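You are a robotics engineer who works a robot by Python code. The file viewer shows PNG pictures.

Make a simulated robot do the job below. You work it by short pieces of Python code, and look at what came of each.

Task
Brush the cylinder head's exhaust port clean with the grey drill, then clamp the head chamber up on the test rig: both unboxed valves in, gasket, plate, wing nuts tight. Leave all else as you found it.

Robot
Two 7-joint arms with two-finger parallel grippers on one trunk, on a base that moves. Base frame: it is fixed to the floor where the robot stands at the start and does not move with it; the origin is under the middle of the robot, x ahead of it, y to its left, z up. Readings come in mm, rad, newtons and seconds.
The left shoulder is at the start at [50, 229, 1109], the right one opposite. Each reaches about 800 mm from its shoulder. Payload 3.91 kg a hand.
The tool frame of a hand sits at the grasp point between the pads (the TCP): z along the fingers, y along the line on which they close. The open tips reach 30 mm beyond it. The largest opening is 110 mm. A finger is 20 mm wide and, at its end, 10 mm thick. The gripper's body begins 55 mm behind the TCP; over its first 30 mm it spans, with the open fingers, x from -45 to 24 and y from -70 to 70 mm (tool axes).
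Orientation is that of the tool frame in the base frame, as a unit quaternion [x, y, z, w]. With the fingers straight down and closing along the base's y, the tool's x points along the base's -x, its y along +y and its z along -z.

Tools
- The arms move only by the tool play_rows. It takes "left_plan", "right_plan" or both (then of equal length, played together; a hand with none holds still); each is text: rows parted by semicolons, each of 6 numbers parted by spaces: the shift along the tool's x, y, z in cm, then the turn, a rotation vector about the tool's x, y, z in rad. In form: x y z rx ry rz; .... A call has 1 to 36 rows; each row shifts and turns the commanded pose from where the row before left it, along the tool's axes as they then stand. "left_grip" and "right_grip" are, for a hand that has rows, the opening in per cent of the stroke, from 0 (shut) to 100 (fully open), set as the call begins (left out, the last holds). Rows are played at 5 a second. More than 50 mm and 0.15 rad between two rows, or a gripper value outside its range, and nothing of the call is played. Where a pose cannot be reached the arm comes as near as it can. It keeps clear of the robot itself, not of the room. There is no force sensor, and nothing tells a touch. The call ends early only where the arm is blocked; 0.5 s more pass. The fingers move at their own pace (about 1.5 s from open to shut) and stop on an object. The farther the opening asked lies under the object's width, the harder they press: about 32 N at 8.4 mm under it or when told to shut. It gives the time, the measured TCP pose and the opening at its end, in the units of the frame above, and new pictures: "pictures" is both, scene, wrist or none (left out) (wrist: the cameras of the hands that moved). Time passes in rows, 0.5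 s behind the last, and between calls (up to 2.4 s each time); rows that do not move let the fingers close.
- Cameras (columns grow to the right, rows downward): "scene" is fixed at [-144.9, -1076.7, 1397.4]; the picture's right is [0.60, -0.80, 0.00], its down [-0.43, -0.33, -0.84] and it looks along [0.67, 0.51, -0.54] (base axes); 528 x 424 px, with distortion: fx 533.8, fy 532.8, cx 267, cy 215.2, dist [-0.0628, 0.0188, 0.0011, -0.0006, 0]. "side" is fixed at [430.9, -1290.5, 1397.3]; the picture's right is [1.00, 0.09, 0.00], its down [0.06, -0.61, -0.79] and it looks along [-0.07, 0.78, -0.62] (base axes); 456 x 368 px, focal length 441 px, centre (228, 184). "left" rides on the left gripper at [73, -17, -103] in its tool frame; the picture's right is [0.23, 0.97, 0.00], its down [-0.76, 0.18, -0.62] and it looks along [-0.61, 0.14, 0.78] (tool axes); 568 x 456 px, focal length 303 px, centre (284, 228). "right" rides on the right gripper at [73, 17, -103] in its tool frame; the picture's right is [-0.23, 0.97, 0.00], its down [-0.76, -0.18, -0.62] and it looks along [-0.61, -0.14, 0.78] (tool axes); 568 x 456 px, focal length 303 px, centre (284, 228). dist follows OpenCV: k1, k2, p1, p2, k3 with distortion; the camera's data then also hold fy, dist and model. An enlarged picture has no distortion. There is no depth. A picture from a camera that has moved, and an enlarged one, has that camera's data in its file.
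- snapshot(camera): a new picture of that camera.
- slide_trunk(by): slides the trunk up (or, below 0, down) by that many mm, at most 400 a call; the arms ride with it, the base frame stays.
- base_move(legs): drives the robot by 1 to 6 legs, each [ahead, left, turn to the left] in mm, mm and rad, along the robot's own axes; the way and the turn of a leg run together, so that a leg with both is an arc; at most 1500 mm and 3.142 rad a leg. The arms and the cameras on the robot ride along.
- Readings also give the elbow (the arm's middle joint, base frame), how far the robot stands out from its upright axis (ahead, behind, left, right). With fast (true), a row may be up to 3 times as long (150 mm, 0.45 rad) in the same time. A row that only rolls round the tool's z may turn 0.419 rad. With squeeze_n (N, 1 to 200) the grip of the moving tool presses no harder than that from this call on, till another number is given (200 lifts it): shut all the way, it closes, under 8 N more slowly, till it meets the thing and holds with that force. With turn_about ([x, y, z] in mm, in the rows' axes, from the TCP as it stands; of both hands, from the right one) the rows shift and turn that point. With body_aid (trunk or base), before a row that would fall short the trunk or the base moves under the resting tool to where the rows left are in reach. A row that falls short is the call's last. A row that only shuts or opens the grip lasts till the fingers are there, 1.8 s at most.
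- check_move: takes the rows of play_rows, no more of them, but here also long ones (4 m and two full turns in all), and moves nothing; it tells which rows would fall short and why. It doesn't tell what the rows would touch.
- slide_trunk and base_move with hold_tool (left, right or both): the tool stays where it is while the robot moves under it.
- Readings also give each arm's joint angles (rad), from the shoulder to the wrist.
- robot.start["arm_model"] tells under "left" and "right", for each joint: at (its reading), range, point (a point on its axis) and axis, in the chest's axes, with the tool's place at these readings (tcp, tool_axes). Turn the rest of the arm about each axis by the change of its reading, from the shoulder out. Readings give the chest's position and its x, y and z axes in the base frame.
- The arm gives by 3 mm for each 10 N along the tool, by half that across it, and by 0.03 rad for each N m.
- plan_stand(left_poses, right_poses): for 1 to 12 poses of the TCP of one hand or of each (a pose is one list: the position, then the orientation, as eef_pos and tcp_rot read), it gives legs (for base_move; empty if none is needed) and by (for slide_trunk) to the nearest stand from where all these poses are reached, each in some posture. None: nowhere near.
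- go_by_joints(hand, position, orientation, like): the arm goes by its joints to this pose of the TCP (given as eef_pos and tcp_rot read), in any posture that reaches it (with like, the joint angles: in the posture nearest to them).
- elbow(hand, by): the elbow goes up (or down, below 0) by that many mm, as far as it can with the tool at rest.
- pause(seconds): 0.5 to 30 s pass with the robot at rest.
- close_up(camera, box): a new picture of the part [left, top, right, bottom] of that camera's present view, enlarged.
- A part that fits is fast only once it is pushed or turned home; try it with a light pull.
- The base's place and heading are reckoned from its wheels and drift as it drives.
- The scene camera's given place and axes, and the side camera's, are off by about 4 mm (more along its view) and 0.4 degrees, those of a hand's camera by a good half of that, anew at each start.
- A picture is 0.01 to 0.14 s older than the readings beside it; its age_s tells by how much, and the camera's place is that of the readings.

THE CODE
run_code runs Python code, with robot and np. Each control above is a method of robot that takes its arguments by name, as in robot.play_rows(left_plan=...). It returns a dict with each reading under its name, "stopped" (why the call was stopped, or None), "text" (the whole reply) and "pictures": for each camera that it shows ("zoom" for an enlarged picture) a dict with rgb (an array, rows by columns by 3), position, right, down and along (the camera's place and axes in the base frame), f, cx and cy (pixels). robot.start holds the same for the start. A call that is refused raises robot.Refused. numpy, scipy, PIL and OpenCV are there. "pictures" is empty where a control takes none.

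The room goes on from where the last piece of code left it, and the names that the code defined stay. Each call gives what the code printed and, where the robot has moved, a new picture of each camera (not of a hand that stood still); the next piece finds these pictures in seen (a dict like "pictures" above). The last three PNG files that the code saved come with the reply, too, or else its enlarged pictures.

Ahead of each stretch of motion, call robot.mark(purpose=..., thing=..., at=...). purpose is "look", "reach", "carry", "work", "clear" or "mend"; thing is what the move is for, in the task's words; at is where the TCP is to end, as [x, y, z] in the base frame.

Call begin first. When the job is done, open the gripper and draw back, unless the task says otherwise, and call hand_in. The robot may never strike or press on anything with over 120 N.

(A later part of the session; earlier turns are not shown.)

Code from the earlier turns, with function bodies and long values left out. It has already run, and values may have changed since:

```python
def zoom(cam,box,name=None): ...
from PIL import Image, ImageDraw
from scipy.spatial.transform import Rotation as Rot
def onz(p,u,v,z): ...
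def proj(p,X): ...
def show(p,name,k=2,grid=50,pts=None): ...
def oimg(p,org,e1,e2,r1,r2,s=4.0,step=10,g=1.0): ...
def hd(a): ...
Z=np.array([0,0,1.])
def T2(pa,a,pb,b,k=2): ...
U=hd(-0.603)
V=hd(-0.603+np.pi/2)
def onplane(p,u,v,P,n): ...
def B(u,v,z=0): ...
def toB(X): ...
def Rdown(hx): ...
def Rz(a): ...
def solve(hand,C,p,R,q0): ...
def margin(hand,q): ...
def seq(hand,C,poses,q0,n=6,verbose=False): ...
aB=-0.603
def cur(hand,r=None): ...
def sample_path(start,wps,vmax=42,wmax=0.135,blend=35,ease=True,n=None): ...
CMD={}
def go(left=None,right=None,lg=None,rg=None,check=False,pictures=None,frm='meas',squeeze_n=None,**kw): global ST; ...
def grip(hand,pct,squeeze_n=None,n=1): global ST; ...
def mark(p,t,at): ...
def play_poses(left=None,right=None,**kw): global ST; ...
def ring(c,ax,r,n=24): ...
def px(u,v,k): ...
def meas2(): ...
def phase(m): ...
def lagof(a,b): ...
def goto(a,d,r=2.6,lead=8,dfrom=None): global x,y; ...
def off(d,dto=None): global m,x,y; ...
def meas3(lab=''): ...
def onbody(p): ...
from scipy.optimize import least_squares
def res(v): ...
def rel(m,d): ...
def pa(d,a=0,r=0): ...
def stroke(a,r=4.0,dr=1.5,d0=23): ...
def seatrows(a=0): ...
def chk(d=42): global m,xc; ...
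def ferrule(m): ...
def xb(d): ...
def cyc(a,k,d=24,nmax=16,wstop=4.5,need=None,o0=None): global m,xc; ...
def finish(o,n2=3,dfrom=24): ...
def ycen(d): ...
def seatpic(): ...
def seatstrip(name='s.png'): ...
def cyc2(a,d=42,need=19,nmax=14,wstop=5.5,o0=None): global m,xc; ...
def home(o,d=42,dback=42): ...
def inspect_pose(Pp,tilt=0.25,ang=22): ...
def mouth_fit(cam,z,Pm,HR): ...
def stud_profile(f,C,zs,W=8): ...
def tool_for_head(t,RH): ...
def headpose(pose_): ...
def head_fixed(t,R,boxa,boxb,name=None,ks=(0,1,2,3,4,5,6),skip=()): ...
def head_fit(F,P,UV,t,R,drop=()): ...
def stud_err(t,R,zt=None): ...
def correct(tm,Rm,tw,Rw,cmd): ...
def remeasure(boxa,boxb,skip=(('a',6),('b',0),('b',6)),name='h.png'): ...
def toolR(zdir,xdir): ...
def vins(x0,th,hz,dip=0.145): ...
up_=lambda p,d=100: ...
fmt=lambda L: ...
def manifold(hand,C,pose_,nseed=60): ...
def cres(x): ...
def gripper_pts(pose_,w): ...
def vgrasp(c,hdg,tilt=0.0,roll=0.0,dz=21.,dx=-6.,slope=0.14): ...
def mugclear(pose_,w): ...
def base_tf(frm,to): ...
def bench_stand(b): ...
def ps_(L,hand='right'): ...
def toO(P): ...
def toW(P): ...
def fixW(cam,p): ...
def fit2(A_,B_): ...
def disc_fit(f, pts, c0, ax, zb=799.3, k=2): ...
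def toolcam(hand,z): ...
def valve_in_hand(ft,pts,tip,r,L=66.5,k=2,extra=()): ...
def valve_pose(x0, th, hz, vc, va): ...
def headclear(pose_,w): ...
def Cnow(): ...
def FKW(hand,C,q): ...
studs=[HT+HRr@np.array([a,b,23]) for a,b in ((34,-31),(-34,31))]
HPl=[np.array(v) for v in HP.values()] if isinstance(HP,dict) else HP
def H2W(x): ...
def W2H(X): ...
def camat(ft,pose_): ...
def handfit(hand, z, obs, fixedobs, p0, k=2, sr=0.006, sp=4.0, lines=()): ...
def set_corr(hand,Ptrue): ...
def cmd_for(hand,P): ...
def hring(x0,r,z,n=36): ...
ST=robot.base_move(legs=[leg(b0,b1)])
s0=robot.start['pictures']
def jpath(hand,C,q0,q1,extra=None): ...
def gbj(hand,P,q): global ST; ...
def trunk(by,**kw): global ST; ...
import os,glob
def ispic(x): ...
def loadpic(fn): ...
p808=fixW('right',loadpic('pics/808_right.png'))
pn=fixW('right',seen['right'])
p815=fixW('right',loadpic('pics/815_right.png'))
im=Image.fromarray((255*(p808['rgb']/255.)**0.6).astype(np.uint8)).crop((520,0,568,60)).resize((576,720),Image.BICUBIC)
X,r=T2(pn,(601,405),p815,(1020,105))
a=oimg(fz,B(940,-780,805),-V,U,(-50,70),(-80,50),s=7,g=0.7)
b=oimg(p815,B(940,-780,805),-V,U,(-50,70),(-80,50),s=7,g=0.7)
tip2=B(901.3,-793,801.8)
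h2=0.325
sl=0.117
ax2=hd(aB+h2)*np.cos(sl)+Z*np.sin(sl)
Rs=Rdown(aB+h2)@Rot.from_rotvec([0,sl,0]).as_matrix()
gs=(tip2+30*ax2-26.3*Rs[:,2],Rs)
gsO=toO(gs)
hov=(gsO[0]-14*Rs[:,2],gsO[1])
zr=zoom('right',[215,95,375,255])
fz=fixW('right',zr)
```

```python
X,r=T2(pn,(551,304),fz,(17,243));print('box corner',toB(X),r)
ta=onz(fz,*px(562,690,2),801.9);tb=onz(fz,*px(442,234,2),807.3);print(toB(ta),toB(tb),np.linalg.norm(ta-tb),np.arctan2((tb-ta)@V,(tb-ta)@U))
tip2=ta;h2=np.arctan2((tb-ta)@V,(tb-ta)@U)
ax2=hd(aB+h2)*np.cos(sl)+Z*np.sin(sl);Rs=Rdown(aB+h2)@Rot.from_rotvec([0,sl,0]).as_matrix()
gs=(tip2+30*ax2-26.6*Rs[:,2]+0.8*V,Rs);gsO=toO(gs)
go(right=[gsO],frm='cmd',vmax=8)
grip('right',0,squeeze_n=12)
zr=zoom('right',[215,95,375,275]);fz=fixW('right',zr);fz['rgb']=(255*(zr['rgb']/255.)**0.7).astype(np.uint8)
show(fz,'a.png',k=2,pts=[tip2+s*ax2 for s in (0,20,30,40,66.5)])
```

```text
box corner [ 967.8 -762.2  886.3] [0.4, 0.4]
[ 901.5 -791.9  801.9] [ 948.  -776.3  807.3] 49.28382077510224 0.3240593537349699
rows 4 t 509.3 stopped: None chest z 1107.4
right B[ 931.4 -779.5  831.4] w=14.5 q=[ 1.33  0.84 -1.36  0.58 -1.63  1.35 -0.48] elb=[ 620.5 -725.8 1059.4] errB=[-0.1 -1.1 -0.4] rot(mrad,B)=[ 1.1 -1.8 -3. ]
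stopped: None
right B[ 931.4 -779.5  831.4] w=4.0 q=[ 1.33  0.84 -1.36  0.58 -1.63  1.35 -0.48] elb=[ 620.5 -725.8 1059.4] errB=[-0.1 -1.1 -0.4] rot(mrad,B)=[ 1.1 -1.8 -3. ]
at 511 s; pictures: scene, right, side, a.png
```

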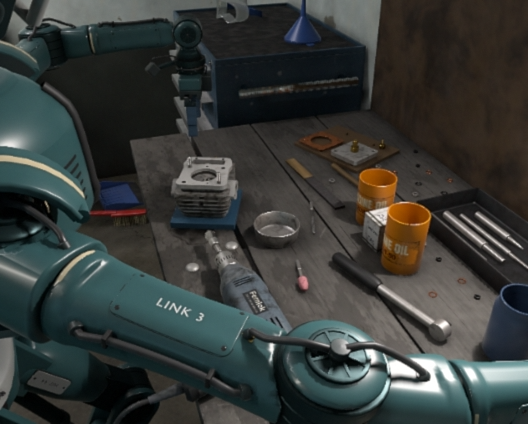

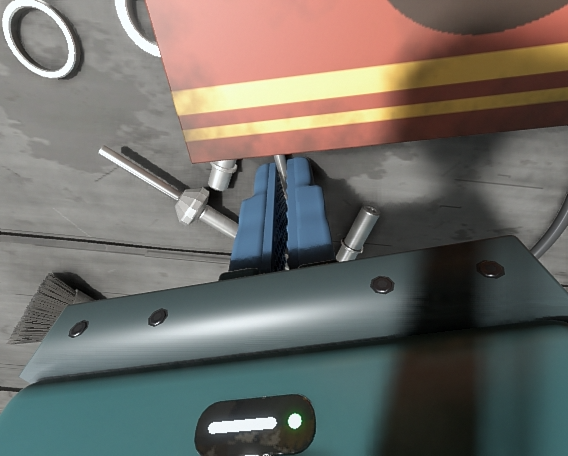

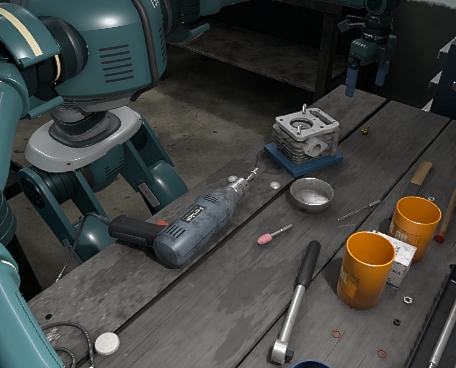

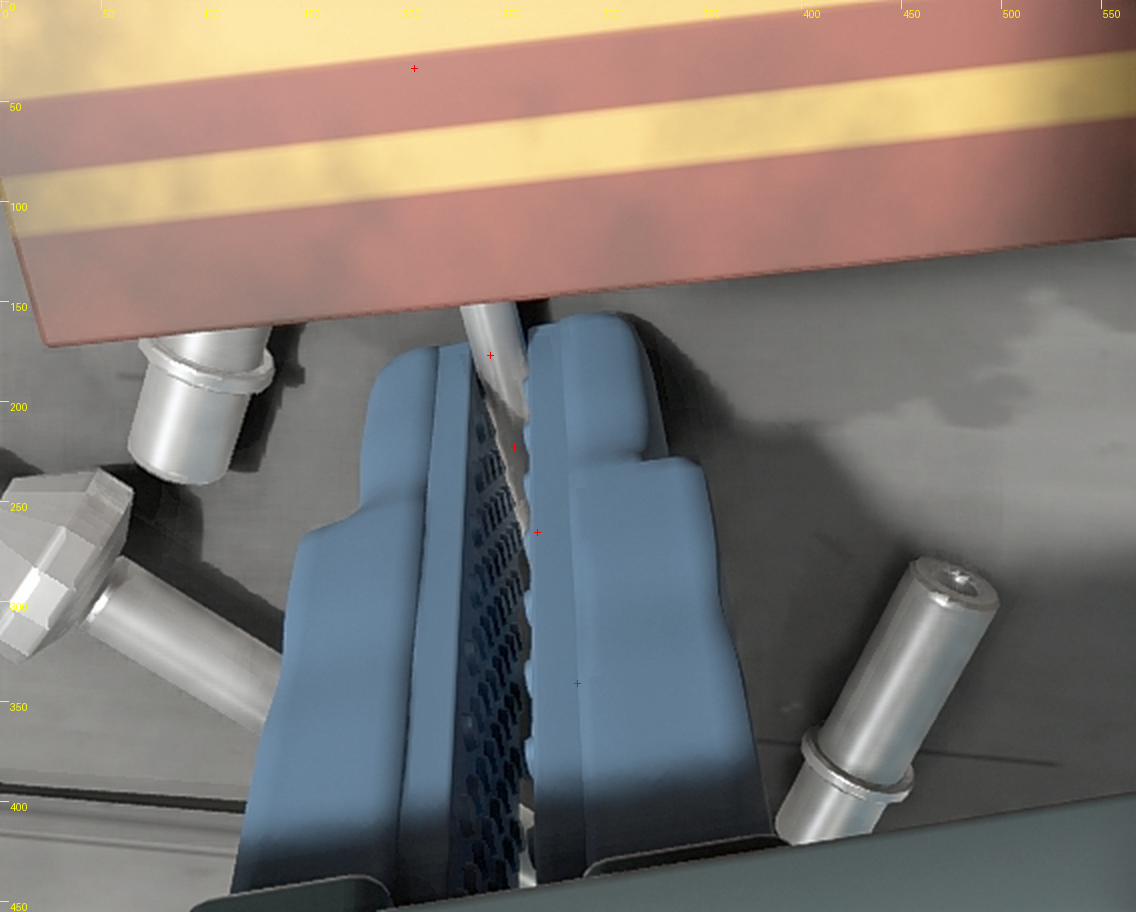

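```python
fs0=fixW('side',seen['side']);fc0=fixW('scene',s0['scene'])
a=oimg(fs0,B(0,0,799.3),-V,U,(300,760),(600,1000),s=2,step=50,g=0.6)
Image.fromarray(a).save('a.png')
C=(np.array(ST['chest position']),Rz(ST['robot x, y, heading'][2]))
for h3 in (0.3,0.6,0.9):
    Q=Rz(h3-h2);sd=(B(790,-520,gs[0][2]),Q@Rs)
    print(h3);print(fmt(seq('right',C,[up_(gs,70),up_(sd,70),sd,up_(sd,120)],ST['right_joint angles'],verbose=True)))
```

```text
0.3
right [ 1.46  0.91 -1.37  0.69 -1.66  1.48 -0.43] err 0.0 elbow [ 609.3 -739.8 1087.7]
right [ 1.39  1.01 -1.4   1.88 -1.73  1.53  0.68] err 0.0 elbow [ 584.5 -763.8 1078.2]
right [ 1.27  1.   -1.47  1.84 -1.84  1.38  0.68] err 0.0 elbow [ 583.2 -760.7 1054.3]
right [ 1.48  1.01 -1.35  1.88 -1.65  1.63  0.68] err 0.0 elbow [ 587.8 -762.3 1095.1]
0/0.52 0/0.48 0/0.63 0/0.38
0.6
right [ 1.46  0.91 -1.37  0.69 -1.66  1.48 -0.43] err 0.0 elbow [ 609.3 -739.8 1087.7]
right [ 1.39  1.02 -1.4   1.87 -1.7   1.51  0.36] err 0.0 elbow [ 582.3 -765.8 1078.6]
right [ 1.27  1.01 -1.46  1.83 -1.81  1.36  0.35] err 0.0 elbow [ 581.2 -762.6 1054.9]
right [ 1.48  1.02 -1.35  1.86 -1.62  1.61  0.36] err 0.0 elbow [ 585.6 -764.3 1095.2]
0/0.52 0/0.50 0/0.65 0/0.39
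0.9
right [ 1.46  0.91 -1.37  0.69 -1.66  1.48 -0.43] err 0.0 elbow [ 609.3 -739.8 1087.7]
right [ 1.39  1.03 -1.39  1.85 -1.66  1.5   0.03] err 0.0 elbow [ 581.7 -766.4 1078.6]
right [ 1.27  1.01 -1.46  1.81 -1.76  1.35  0.02] err 0.0 elbow [ 580.6 -763.2 1055.2]
right [ 1.48  1.02 -1.35  1.84 -1.58  1.61  0.04] err 0.0 elbow [ 584.9 -764.9 1095.1]
0/0.52 0/0.51 0/0.66 0/0.40
at 511 s; pictures: a.png
```

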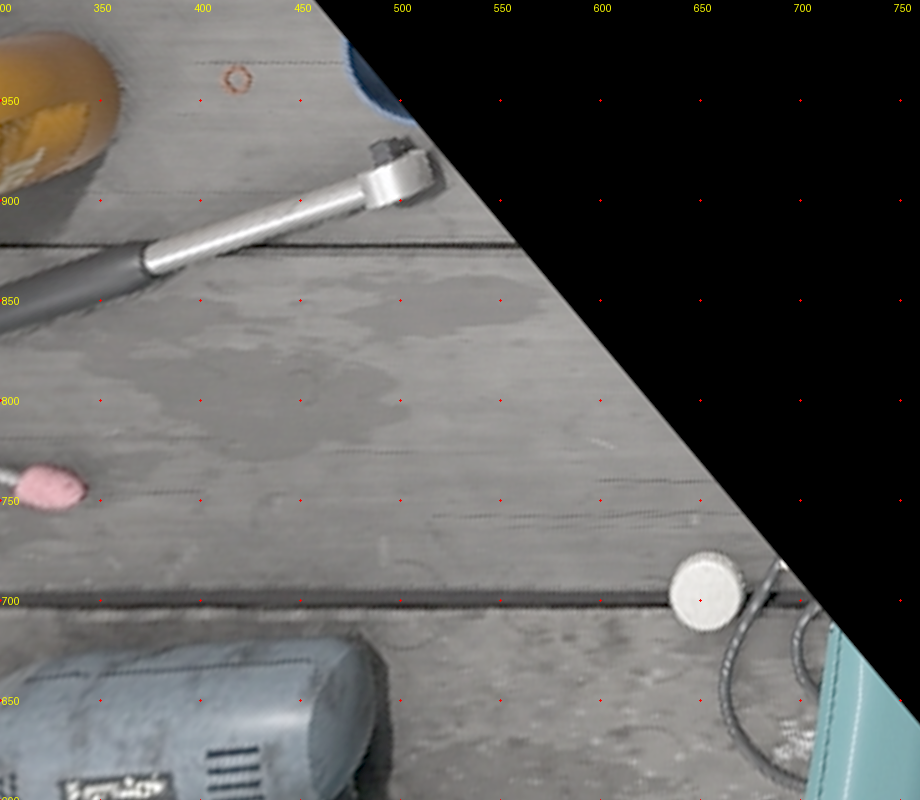

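```python
h3=0.75;Q=Rz(h3-h2);c0=CMD['right']
sd=(B(797,-520,c0[0][2]),Q@c0[1])
mark('carry','exhaust valve',sd[0])
P=sample_path(c0,[(c0[0]+22*Z-7*hd(aB+h2),c0[1]),(c0[0]+65*Z-30*U+20*V,c0[1]),(sd[0]+60*Z-20*V,sd[1]),(sd[0]+6*Z,sd[1])],vmax=36,blend=25)
P=[(c0[0]+6*Z-2*hd(aB+h2),c0[1])]+P+[(sd[0]+2*Z,sd[1]),sd]
play_poses(right=P)
zr=zoom('right',[215,65,375,275]);fz=fixW('right',zr);fz['rgb']=(255*(zr['rgb']/255.)**0.7).astype(np.uint8)
show(fz,'a.png',k=2)
```

```text
t 513.9 stopped: None
left B[688.  192.1 924.3] w=101.1 q=[ 1.48  1.29 -1.44  1.58  1.55 -1.62 -0.1 ] elb=[ 387.2  219.4 1098.1] errB=[ 0.1 -1.7  0.2] rot(mrad,B)=[0. 0. 0.]
right B[ 797.6 -519.6  831.3] w=4.0 q=[ 1.28  0.99 -1.46  1.79 -1.78  1.36  0.17] elb=[ 584.1 -761.7 1056.1] errB=[ 0.6  0.4 -0.5] rot(mrad,B)=[-2.5 -1.2 -3.5]
at 514 s; pictures: scene, right, side, a.png
```

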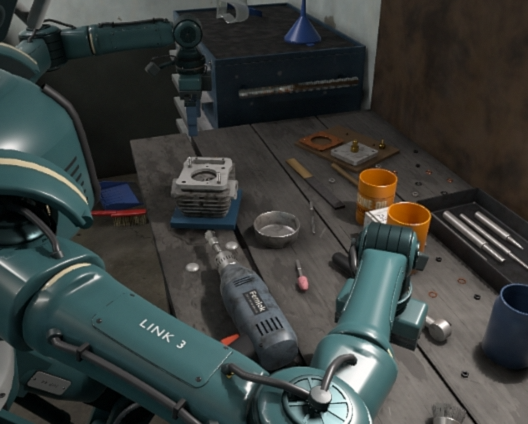

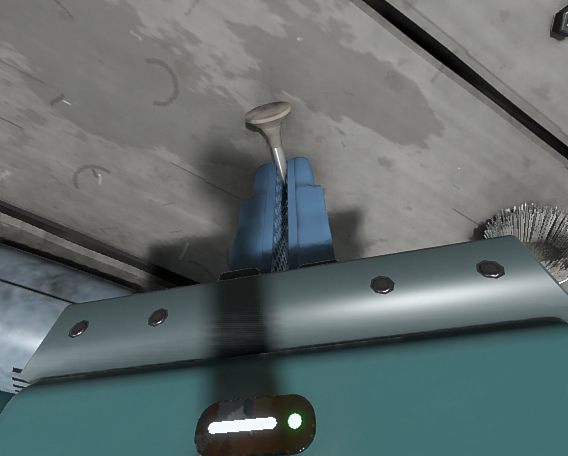

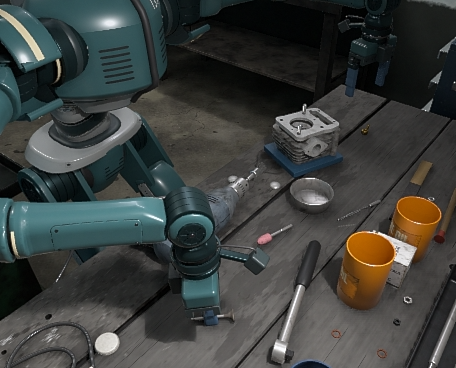

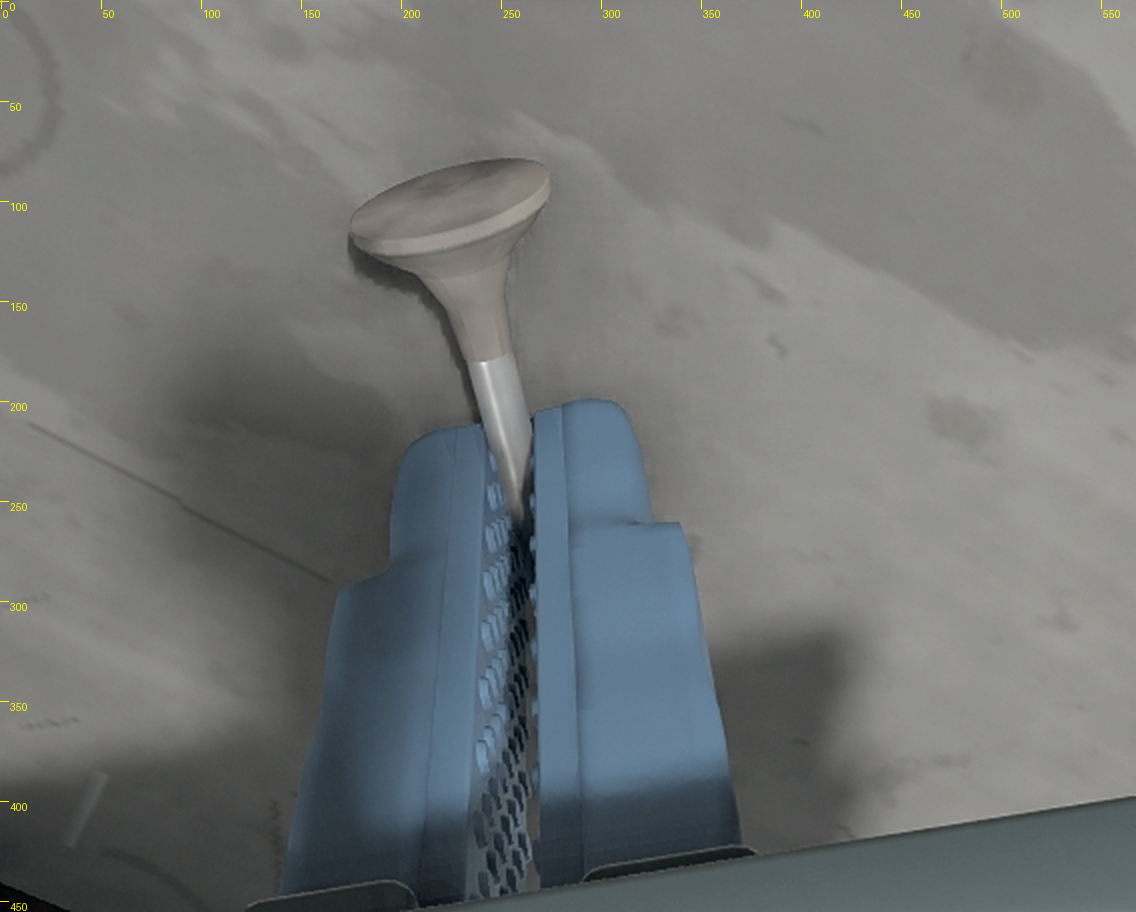

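```python
ft=toolcam('right',zr)
pts=[(351,225),(365,205),(400,183),(450,165),(510,158),(540,164),(550,178),(530,203),(480,226),(420,239),(380,240),(357,234)]
def facefit(ft,pts,a,c0,k=2):
    def r_(x):
        c=np.array([x[0],0,x[1]]);return [np.linalg.norm(onplane(ft,*px(u,v,k),c,a)-c)-x[2] for u,v in pts]
    s=least_squares(r_,[c0[0],c0[2],10.2]);return s.x,np.abs(s.fun).max()
print(facefit(ft,pts,np.array([1.,0,0]),[36.5,0,26.6]))
pc=cur('right');dc=CMD['right'][0]+CMD['right'][1]@np.array([36.5,0,26.6]);print(toB(dc))
g3=vgrasp(dc,h3+0.0047,0,0,25,-3.5)
mark('reach','exhaust valve',g3[0])
grip('right',29)
go(right=[g3],frm='cmd',vmax=14)
zr=zoom('right',[235,135,355,275]);fz=fixW('right',zr);fz['rgb']=(255*(zr['rgb']/255.)**0.7).astype(np.uint8)
ft=toolcam('right',zr);ft['rgb']=fz['rgb'];a0=np.array([-np.cos(.117),0,np.sin(.117)]);cc=np.array([-3.5,0,25])
def tring(c,a,r,n=24):
    e1=np.array([0,1.,0]);e2=np.cross(a,e1);return [c+r*(np.cos(t)*e1+np.sin(t)*e2) for t in np.linspace(0,2*np.pi,n,endpoint=False)]
show(ft,'a.png',k=2,pts=tring(cc,a0,10.2)+[cc+66.5*a0])
```

```text
(array([35. , 26.5, 10.3]), np.float64(0.6812285894975076))
[ 825.7 -493.   809.7]
stopped: None
right B[ 799.3 -521.   830. ] w=31.4 q=[ 1.28  0.99 -1.46  1.79 -1.78  1.36  0.17] elb=[ 584.1 -761.7 1056.1] errB=[ 2.3 -1.  -1.8] rot(mrad,B)=[-4.  -2.4 -3.6]
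rows 5 t 516.0 stopped: None chest z 1104.9
right B[ 829.5 -489.9  833.8] w=32.1 q=[ 1.33  0.79 -1.48  1.57 -1.74  1.5   0.14] elb=[ 629.  -708.9 1051.6] errB=[ 1.3  0.8 -0.9] rot(mrad,B)=[-5.6  0.6  0.5]
at 516 s; pictures: scene, right, side, a.png
```

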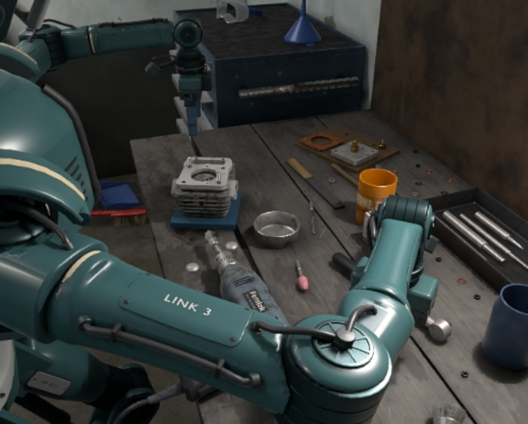

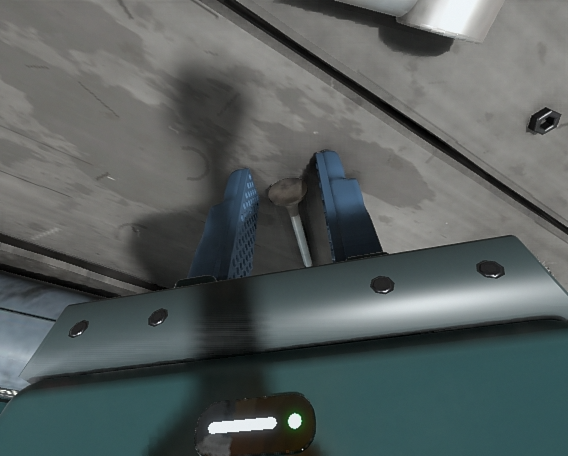

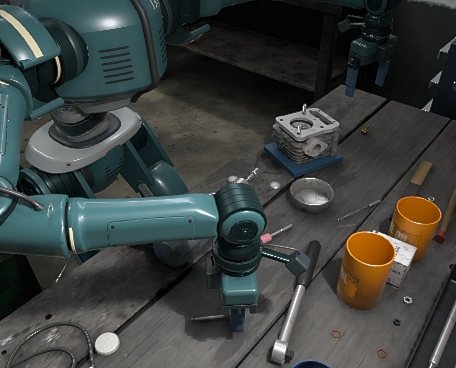

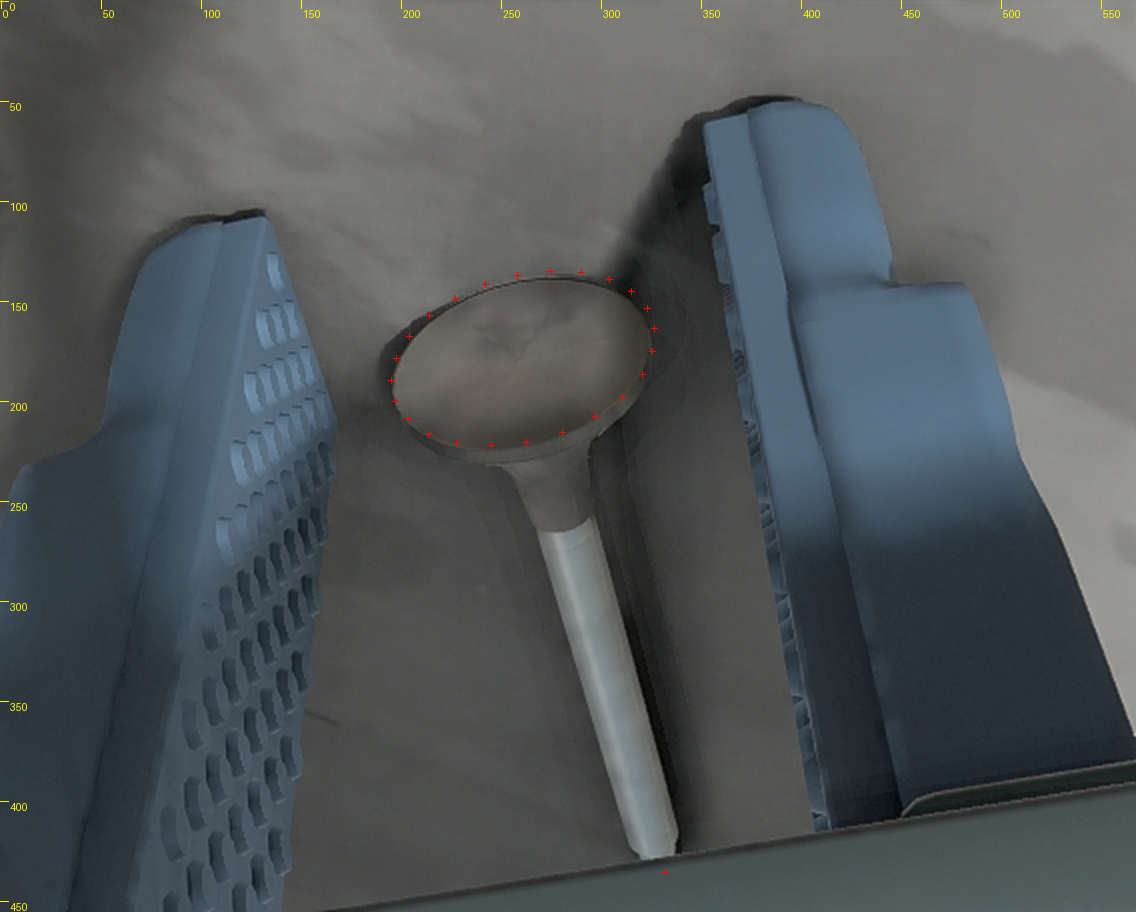

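```python
grip('right',0,squeeze_n=12)
zr=zoom('right',[235,135,355,275]);ft=toolcam('right',zr);ft['rgb']=(255*(zr['rgb']/255.)**0.7).astype(np.uint8)
show(ft,'a.png',k=2,pts=tring(cc,a0,10.2)+[cc+66.5*a0])
C=(np.array(ST['chest position']),Rz(ST['robot x, y, heading'][2]))
TH2=np.radians(123.5)
hv=toO(valve_pose(13.5,TH2,100,cc,a0))
for e_,q in manifold('right',C,hv,40)[::2]: print(e_.round(0),q.round(2).tolist(),round(margin('right',q).min(),2))
```

```text
stopped: None
right B[ 829.6 -490.   833.8] w=19.3 q=[ 1.33  0.79 -1.48  1.57 -1.74  1.5   0.14] elb=[ 629.  -708.9 1051.6] errB=[ 1.3  0.7 -0.9] rot(mrad,B)=[-5.6  0.6  0.5]
[ 527. -433.  852.] [0.51, -0.24, -0.53, 1.67, 1.21, -1.23, 2.33] 0.16
[ 605. -518.  895.] [0.79, 0.08, -0.91, 1.67, 1.55, -0.8, 2.43] 0.48
[ 657. -557.  971.] [1.1, 0.24, -1.29, 1.67, 1.96, -0.45, 2.32] 0.64
[ 660. -559.  979.] [1.13, 0.25, -1.32, 1.67, 2.02, -0.42, 2.29] 0.65
[ 688. -551. 1111.] [1.61, 0.23, -1.89, 1.67, -2.41, -0.29, 0.81] 0.45
[ 687. -546. 1125.] [1.66, 0.21, -1.95, 1.67, -2.26, -0.33, 0.69] 0.6
[ 677. -515. 1184.] [1.87, 0.1, -2.2, 1.67, -1.82, -0.54, 0.44] 0.37
[ 607. -520.  897.] [0.8, 0.09, -0.92, 1.67, -1.58, 0.79, -0.71] 0.49
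[ 632. -540.  927.] [0.92, 0.17, -1.08, 1.67, -1.43, 0.63, -0.73] 0.57
[ 651. -554.  958.] [1.05, 0.23, -1.23, 1.67, -1.26, 0.5, -0.78] 0.63
[ 657. -557.  971.] [1.1, 0.24, -1.29, 1.67, -1.18, 0.45, -0.82] 0.64
[ 664. -561.  989.] [1.17, 0.26, -1.37, 1.67, -1.05, 0.39, -0.9] 0.66
[ 667. -562.  995.] [1.19, 0.26, -1.39, 1.67, -1.0, 0.37, -0.93] 0.66
[ 674. -564. 1015.] [1.27, 0.27, -1.49, 1.67, -0.8, 0.31, -1.08] 0.67
[ 680. -564. 1042.] [1.36, 0.27, -1.6, 1.67, -0.43, 0.25, -1.37] 0.68
[ 688. -553. 1104.] [1.58, 0.24, -1.86, 1.67, 0.62, 0.27, -2.25] 0.64
at 518 s; pictures: scene, right, side, a.png
```

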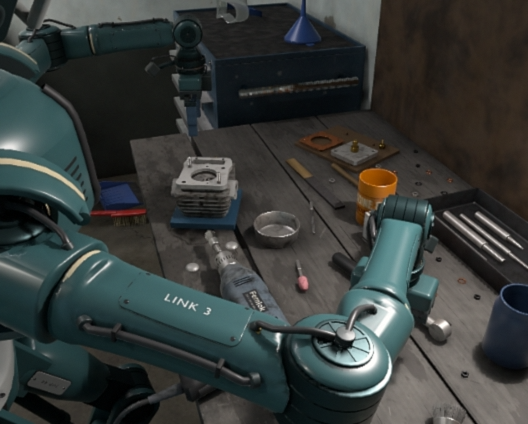

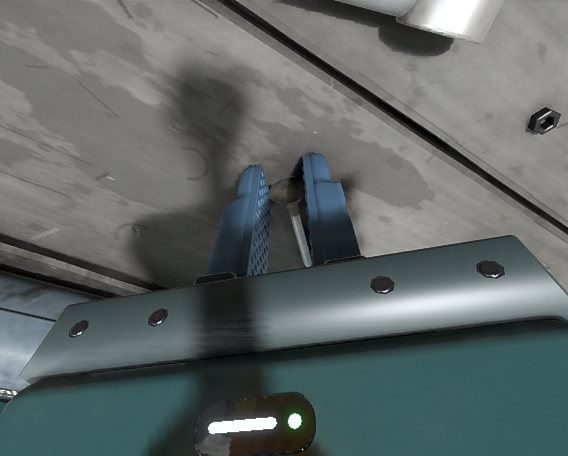

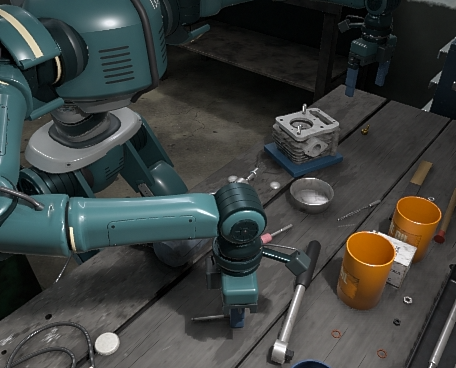

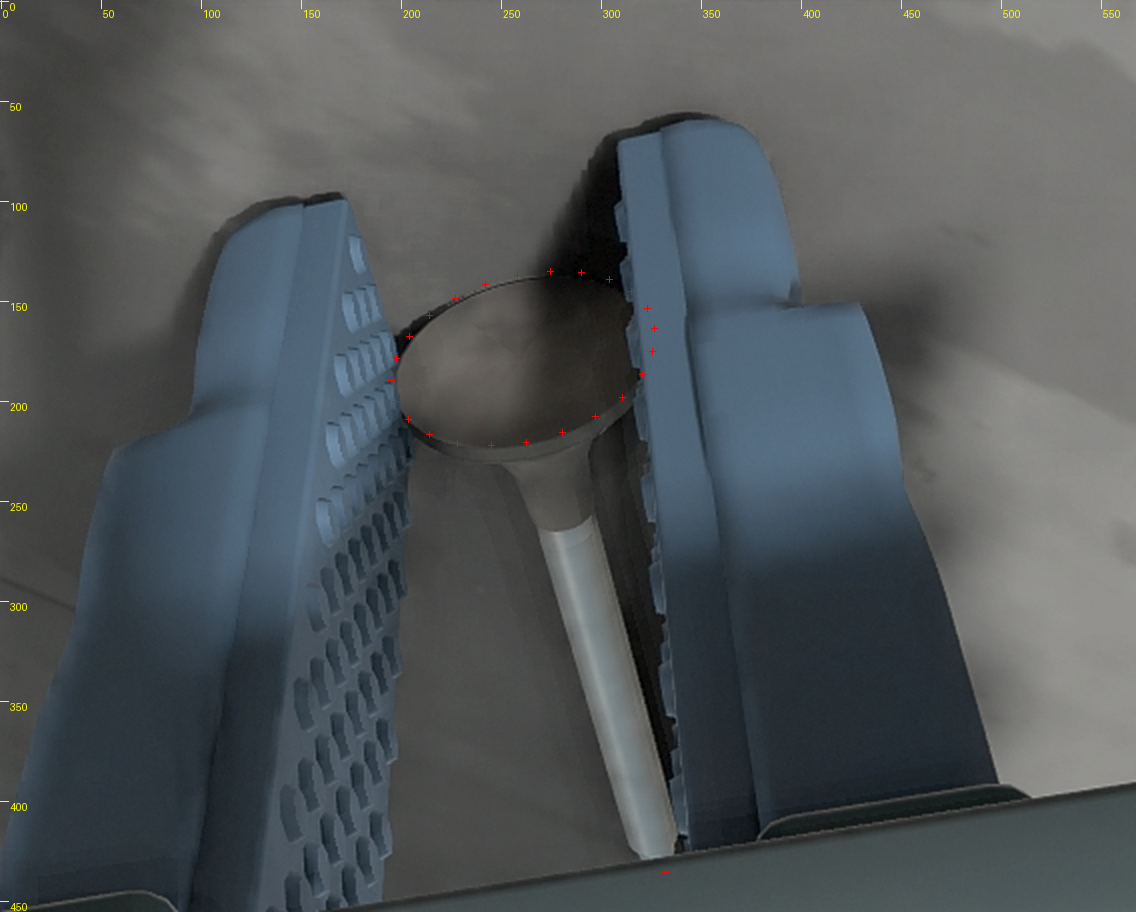

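```python
vc2=np.array([-4.,0,25.3]);va2=np.array([-np.cos(.116),0,np.sin(.116)])
hv=toO(valve_pose(13.5,TH2,100,vc2,va2))
q1,e=solve('right',C,hv[0],hv[1],np.array([1.75,0.17,-2.05,1.67,-2.05,-0.42,0.55]));print(q1.round(2).tolist(),e)
lift=(CMD['right'][0]+115*Z+20*V-25*U,CMD['right'][1])
q0,e=solve('right',C,lift[0],lift[1],np.array(ST['right_joint angles']))
jpath('right',C,q0,q1,vc2+66.5*va2)
print(fmt(seq('right',C,[toO(valve_pose(13.5,TH2,h,vc2,va2)) for h in (46,11)],q1,verbose=True)))
for h in (46,13,11,10): print(h,headclear(valve_pose(13.5,TH2,h,vc2,va2),20),headclear(valve_pose(13.5,TH2,h,vc2,va2),28))
```

```text
[1.75, 0.18, -2.05, 1.67, -2.04, -0.41, 0.55] 6.900348623258173e-05
0.0 tcp [ 803. -471.  950.] tips [ 803. -471.  920.] wrist [ 803. -471. 1140.] elb [ 632. -714. 1096.] [ 752. -519.  917.]
0.1 tcp [ 823. -420.  941.] tips [ 826. -417.  912.] wrist [ 799. -443. 1129.] elb [ 642. -698. 1100.] [ 778. -465.  897.]
0.2 tcp [ 837. -369.  938.] tips [ 843. -362.  910.] wrist [ 794. -416. 1117.] elb [ 652. -681. 1104.] [ 800. -410.  884.]
0.3 tcp [ 844. -318.  940.] tips [ 853. -307.  913.] wrist [ 787. -390. 1106.] elb [ 660. -663. 1108.] [ 815. -353.  877.]
0.4 tcp [ 843. -269.  945.] tips [ 853. -253.  921.] wrist [ 778. -367. 1094.] elb [ 668. -646. 1114.] [ 823. -297.  876.]
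0.5 tcp [ 834. -222.  953.] tips [ 844. -202.  933.] wrist [ 768. -345. 1082.] elb [ 674. -628. 1119.] [ 821. -242.  879.]
0.6 tcp [ 816. -179.  963.] tips [ 825. -156.  946.] wrist [ 757. -325. 1070.] elb [ 678. -610. 1125.] [ 810. -190.  886.]
0.7 tcp [ 789. -142.  973.] tips [ 796. -116.  959.] wrist [ 746. -307. 1057.] elb [ 682. -591. 1131.] [ 788. -143.  895.]
0.8 tcp [ 756. -113.  982.] tips [759. -85. 973.] wrist [ 735. -291. 1045.] elb [ 684. -573. 1137.] [ 756. -104.  905.]
0.9 tcp [717. -92. 991.] tips [716. -63. 984.] wrist [ 724. -277. 1032.] elb [ 685. -554. 1143.] [716. -75. 915.]
1.0 tcp [674. -81. 997.] tips [668. -52. 994.] wrist [ 713. -266. 1019.] elb [ 685. -536. 1149.] [670. -57. 924.]
right [ 1.62  0.16 -2.08  1.61 -2.07 -0.44  0.46] err 0.0 elbow [ 688.  -528.6 1109.7]
right [ 1.54  0.13 -2.11  1.55 -2.09 -0.47  0.43] err 0.0 elbow [ 687.2 -522.3 1085.4]
0/0.48 0/0.46
46 [np.float64(25.3), np.float64(42.9), np.float64(39.5), np.float64(22.1)] [np.float64(25.3), np.float64(42.9), np.float64(39.5), np.float64(23.6)]
13 [np.float64(16.6), np.float64(38.5), np.float64(6.5), np.float64(6.5)] [np.float64(16.6), np.float64(38.5), np.float64(6.5), np.float64(10.4)]
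11 [np.float64(16.4), np.float64(38.4), np.float64(4.5), np.float64(6.5)] [np.float64(16.4), np.float64(38.4), np.float64(4.5), np.float64(10.4)]
10 [np.float64(16.4), np.float64(38.3), np.float64(3.5), np.float64(6.5)] [np.float64(16.4), np.float64(38.3), np.float64(3.5), np.float64(10.4)]
at 518 s; pictures: none, as the robot has not moved
```

```python
mark('carry','exhaust valve',hv[0])
c0=CMD['right'];lift=(c0[0]+125*Z+20*V-25*U,c0[1])
go(right=[(c0[0]+40*Z,c0[1]),lift],frm='cmd',vmax=40)
gbj('right',hv,q1)
zs=zoom('side',[262,66,338,142]);zr=zoom('right',[245,155,385,280])
Pn=valve_pose(13.5,TH2,100,vc2,va2);vt2=vc2+66.5*va2
seat2=[H2W([13.5,0,zz]) for zz in (0,-13)]
pts=[Pn[0]+Pn[1]@vc2,Pn[0]+Pn[1]@vt2]+seat2+studs+[H2W(h) for h in HPl]
show(fixW('side',zs),'a.png',k=2,pts=pts);show(camat(toolcam('right',zr),Pn)|{'rgb':(255*(zr['rgb']/255.)**0.7).astype(np.uint8)},'b.png',k=2,pts=pts)
```

```text
rows 5 t 519.1 stopped: None chest z 1104.9
right B[ 803.1 -471.5  959. ] w=19.3 q=[ 1.52  0.79 -1.36  1.69 -1.58  1.75  0.27] elb=[ 633.1 -712.1 1096.5] errB=[-0.1 -0.8 -0.7] rot(mrad,B)=[0.3 2.8 0.5]
None 522.5 [69.3, -428.1, 1110.7]
right B[674.5 -80.3 997.2] w=19.3 q=[ 1.73  0.18 -2.05  1.67 -2.06 -0.4   0.55] elb=[ 683.5 -535.2 1149.2] errB=[-0.   0.9 -0. ] rot(mrad,B)=[-2.1  1.4  1.6]
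at 522 s; pictures: scene, right, side, a.png, b.png
```

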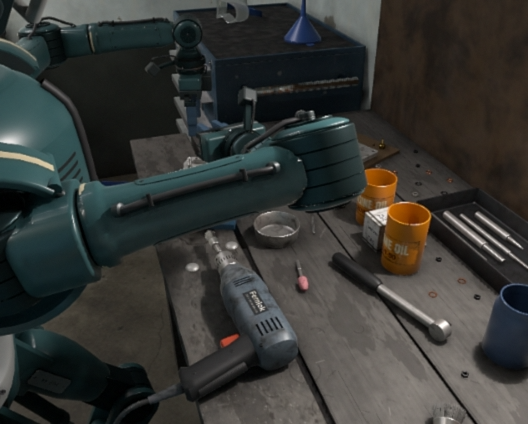

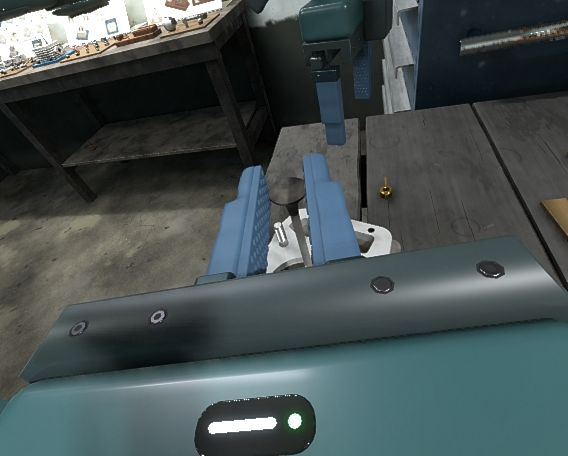

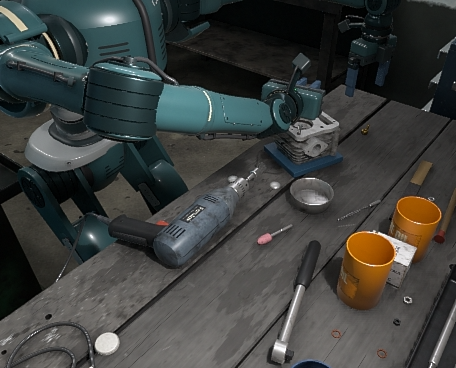

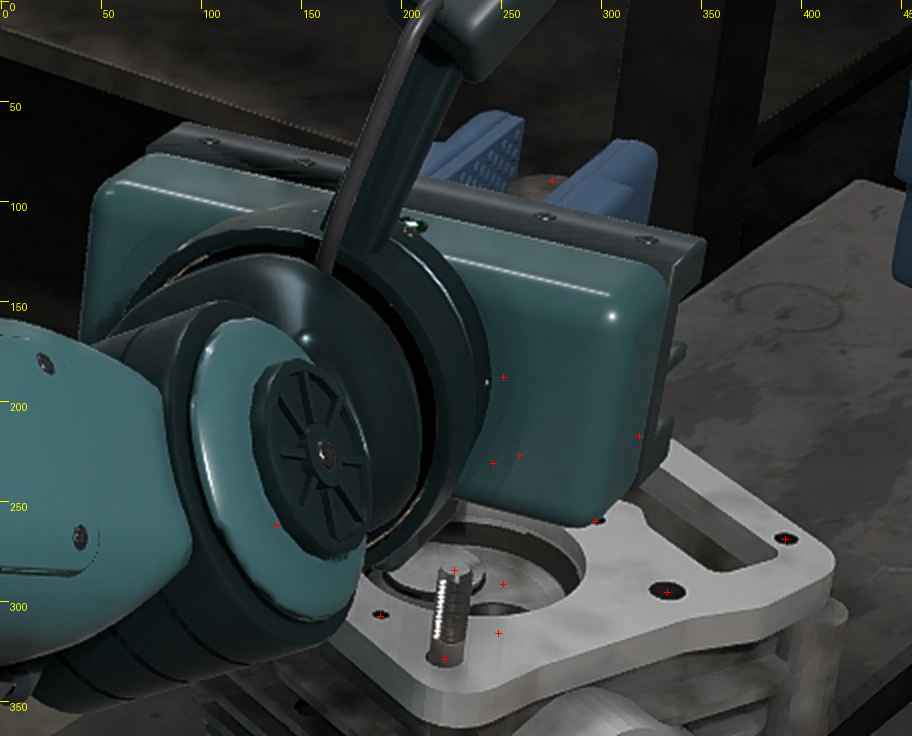

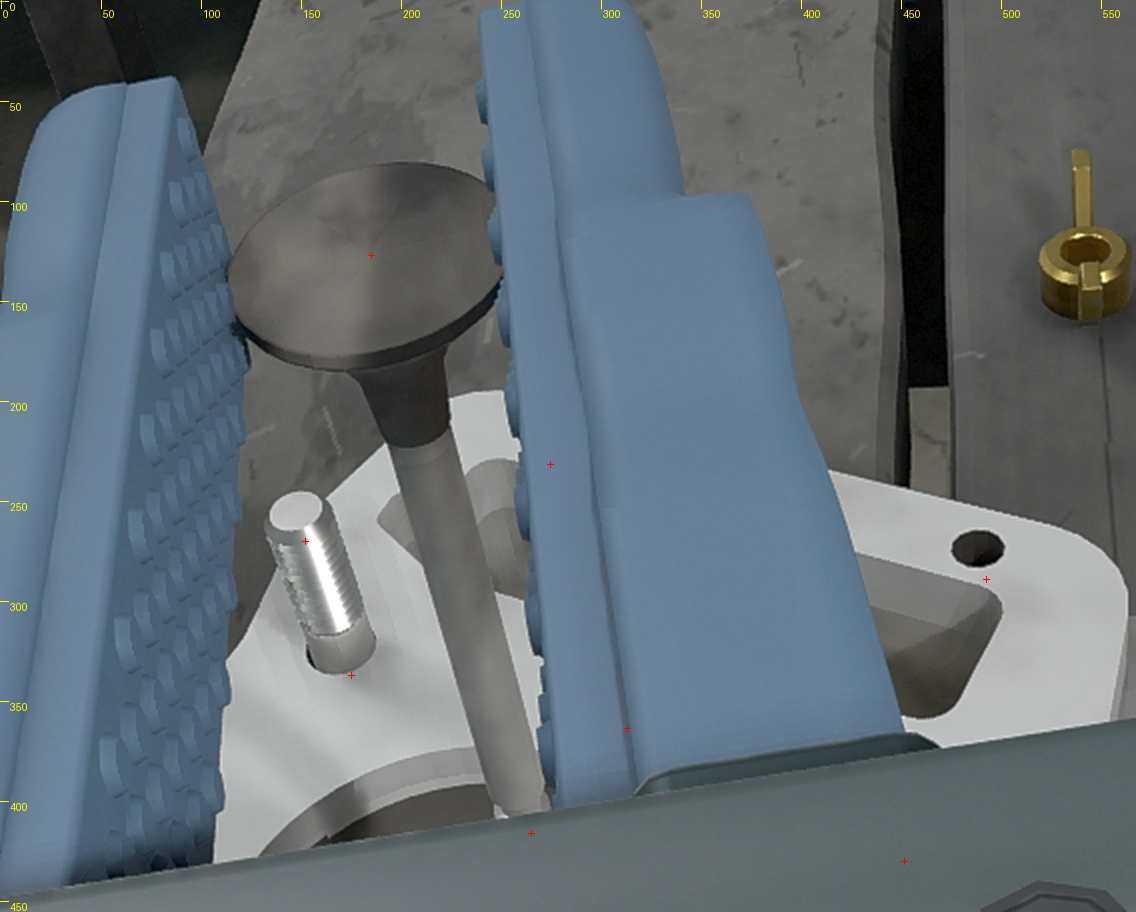

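```python
ft=toolcam('right',zr)
pb=loadpic(sorted(glob.glob('pics/*zoom.png'))[-3]);print(sorted(glob.glob('pics/*zoom.png'))[-4:],pb['f'],pb['cx'])
ftb=toolcam('right',pb)
for f_,uvs in ((ftb,[(655,853),(567,525)]),(ft,[(520,805),(419,441)])):
    print([onplane(f_,*px(*uv,2),vc2-2.0*np.array([va2[2],0,-va2[0]]),np.array([va2[2],0,-va2[0]])).round(1).tolist() for uv in uvs])
obs=[(H2W([27.9,69.9,0]),(978,549)),(H2W([-34,31,23]),(296,511)),(H2W([-34,31,0]),(341,647))]
Pt=handfit('right',zr,obs,[],Pn,sr=0.006,sp=3)
print('face',W2H(Pt[0]+Pt[1]@vc2),'tip',W2H(Pt[0]+Pt[1]@vt2))
va2=np.array([-np.cos(.113),0,np.sin(.113)]);vt2=vc2+66*va2
set_corr('right',Pt)
Pn=valve_pose(13.5,TH2,40,vc2,va2);t1=cmd_for('right',Pn)
mark('carry','exhaust valve',t1[0])
go(right=[t1],frm='cmd',vmax=18)
zr=zoom('right',[235,125,395,280])
pts=[Pn[0]+Pn[1]@vc2,Pn[0]+Pn[1]@vt2]+seat2+studs+[H2W(h) for h in HPl]+hring(13.5,10.7,-11.5,24)
show(camat(toolcam('right',zr),Pn)|{'rgb':(255*(zr['rgb']/255.)**0.6).astype(np.uint8)},'b.png',k=2,pts=pts)
```

```text
['pics/861_zoom.png', 'pics/864_zoom.png', 'pics/868_zoom.png', 'pics/869_zoom.png'] 985.8 248.2
[[-64.1, -0.2, 30.3], [-20.1, 0.1, 25.2]]
[[-63.5, -0.0, 30.2], [-19.9, -0.0, 25.1]]
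d(head) [1.33, -1.5, -2.66] rot mrad [-0.8, -1.4, -0.5] res [-0.0, 0.1, -0.3, 0.1, 0.4, -0.1, -0.2, -0.6, -0.9, -0.3, -0.0, -0.1]
face [14.8 -1.5 97.3] tip [14.9 -1.6 30.8]
rows 5 t 523.8 stopped: None chest z 1110.7
right B[674.3 -79.3 939.9] w=19.3 q=[ 1.58  0.15 -2.08  1.59 -2.09 -0.45  0.45] elb=[ 686.9 -525.7 1104.7] errB=[0.5 0.  0.1] rot(mrad,B)=[ 1.7 -3.6 -2.6]
at 524 s; pictures: scene, right, side, b.png
```

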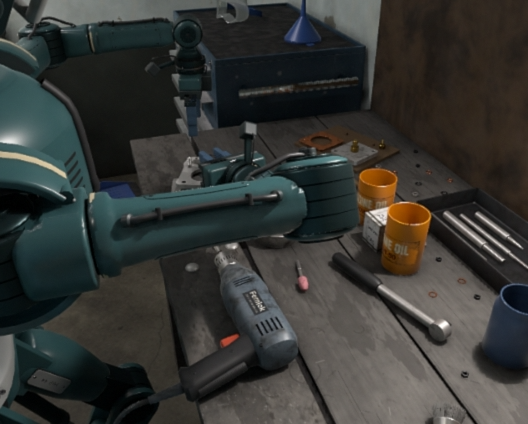

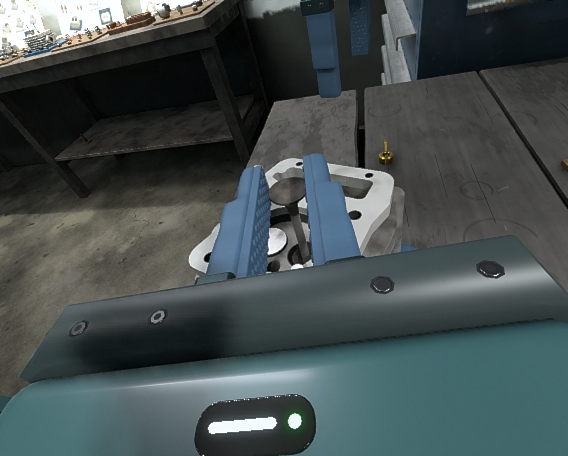

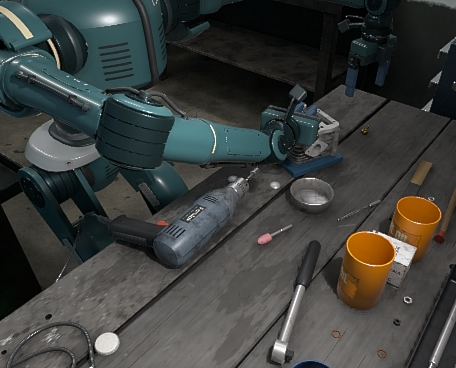

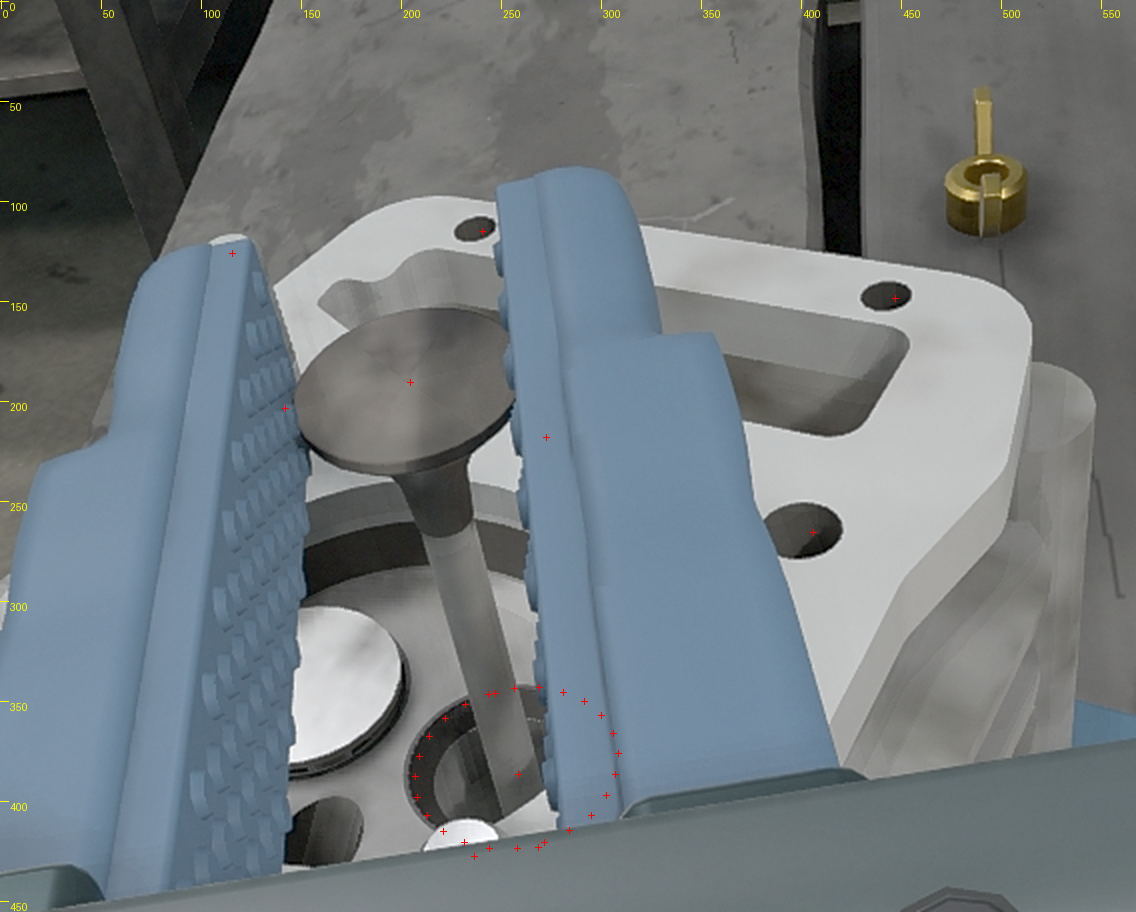

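```python
obs=[(H2W([27.9,69.9,0]),(886,296)),(H2W([-28.1,69.9,0]),(475,229)),(H2W([34,31,0]),(802,530)),(H2W([34,-31,23]),(461,845))]
Pt=handfit('right',zr,obs[:3],[],Pn,sr=0.005,sp=2)
print('face',W2H(Pt[0]+Pt[1]@vc2),'tip',W2H(Pt[0]+Pt[1]@vt2))
f=camat(toolcam('right',zr),Pt)
print([ (proj(f,H2W([34+2.7*np.cos(t),-31+2.7*np.sin(t),23]))*2+.5).round().tolist() for t in (np.radians(123),np.radians(33),np.radians(213))])
set_corr('right',Pt)
Pn=valve_pose(13.5,TH2,12,vc2,va2);t1=cmd_for('right',Pn)
mark('carry','exhaust valve',t1[0])
go(right=[cmd_for('right',valve_pose(13.5,TH2,30,vc2,va2)),t1],frm='cmd',vmax=6,blend=3)
zr=zoom('right',[235,125,395,280])
pts=[Pn[0]+Pn[1]@vc2,Pn[0]+Pn[1]@vt2]+seat2+studs+[H2W(h) for h in HPl]+hring(13.5,10.7,-11.5,24)
show(camat(toolcam('right',zr),Pn)|{'rgb':(255*(zr['rgb']/255.)**0.6).astype(np.uint8)},'b.png',k=2,pts=pts)
```

```text
d(head) [1.03, 0.2, -0.18] rot mrad [-0.2, -1.1, 0.6] res [0.1, -0.1, -0.1, 0.2, 0.1, -0.1, 0.4, -0.4, -0.1, -0.2, -0.1, 0.1]
face [14.5  0.2 39.8] tip [ 14.6   0.2 -26.2]
[[458.0, 825.0], [495.0, 848.0], [425.0, 858.0]]
rows 7 t 525.6 stopped: None chest z 1110.7
right B[673.  -79.4 915.4] w=19.4 q=[ 1.52  0.13 -2.09  1.54 -2.1  -0.48  0.42] elb=[ 686.6 -523.  1085.1] errB=[ 0.3 -0.3  3.4] rot(mrad,B)=[10.   2.5 -3.4]
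at 526 s; pictures: scene, right, side, b.png
```

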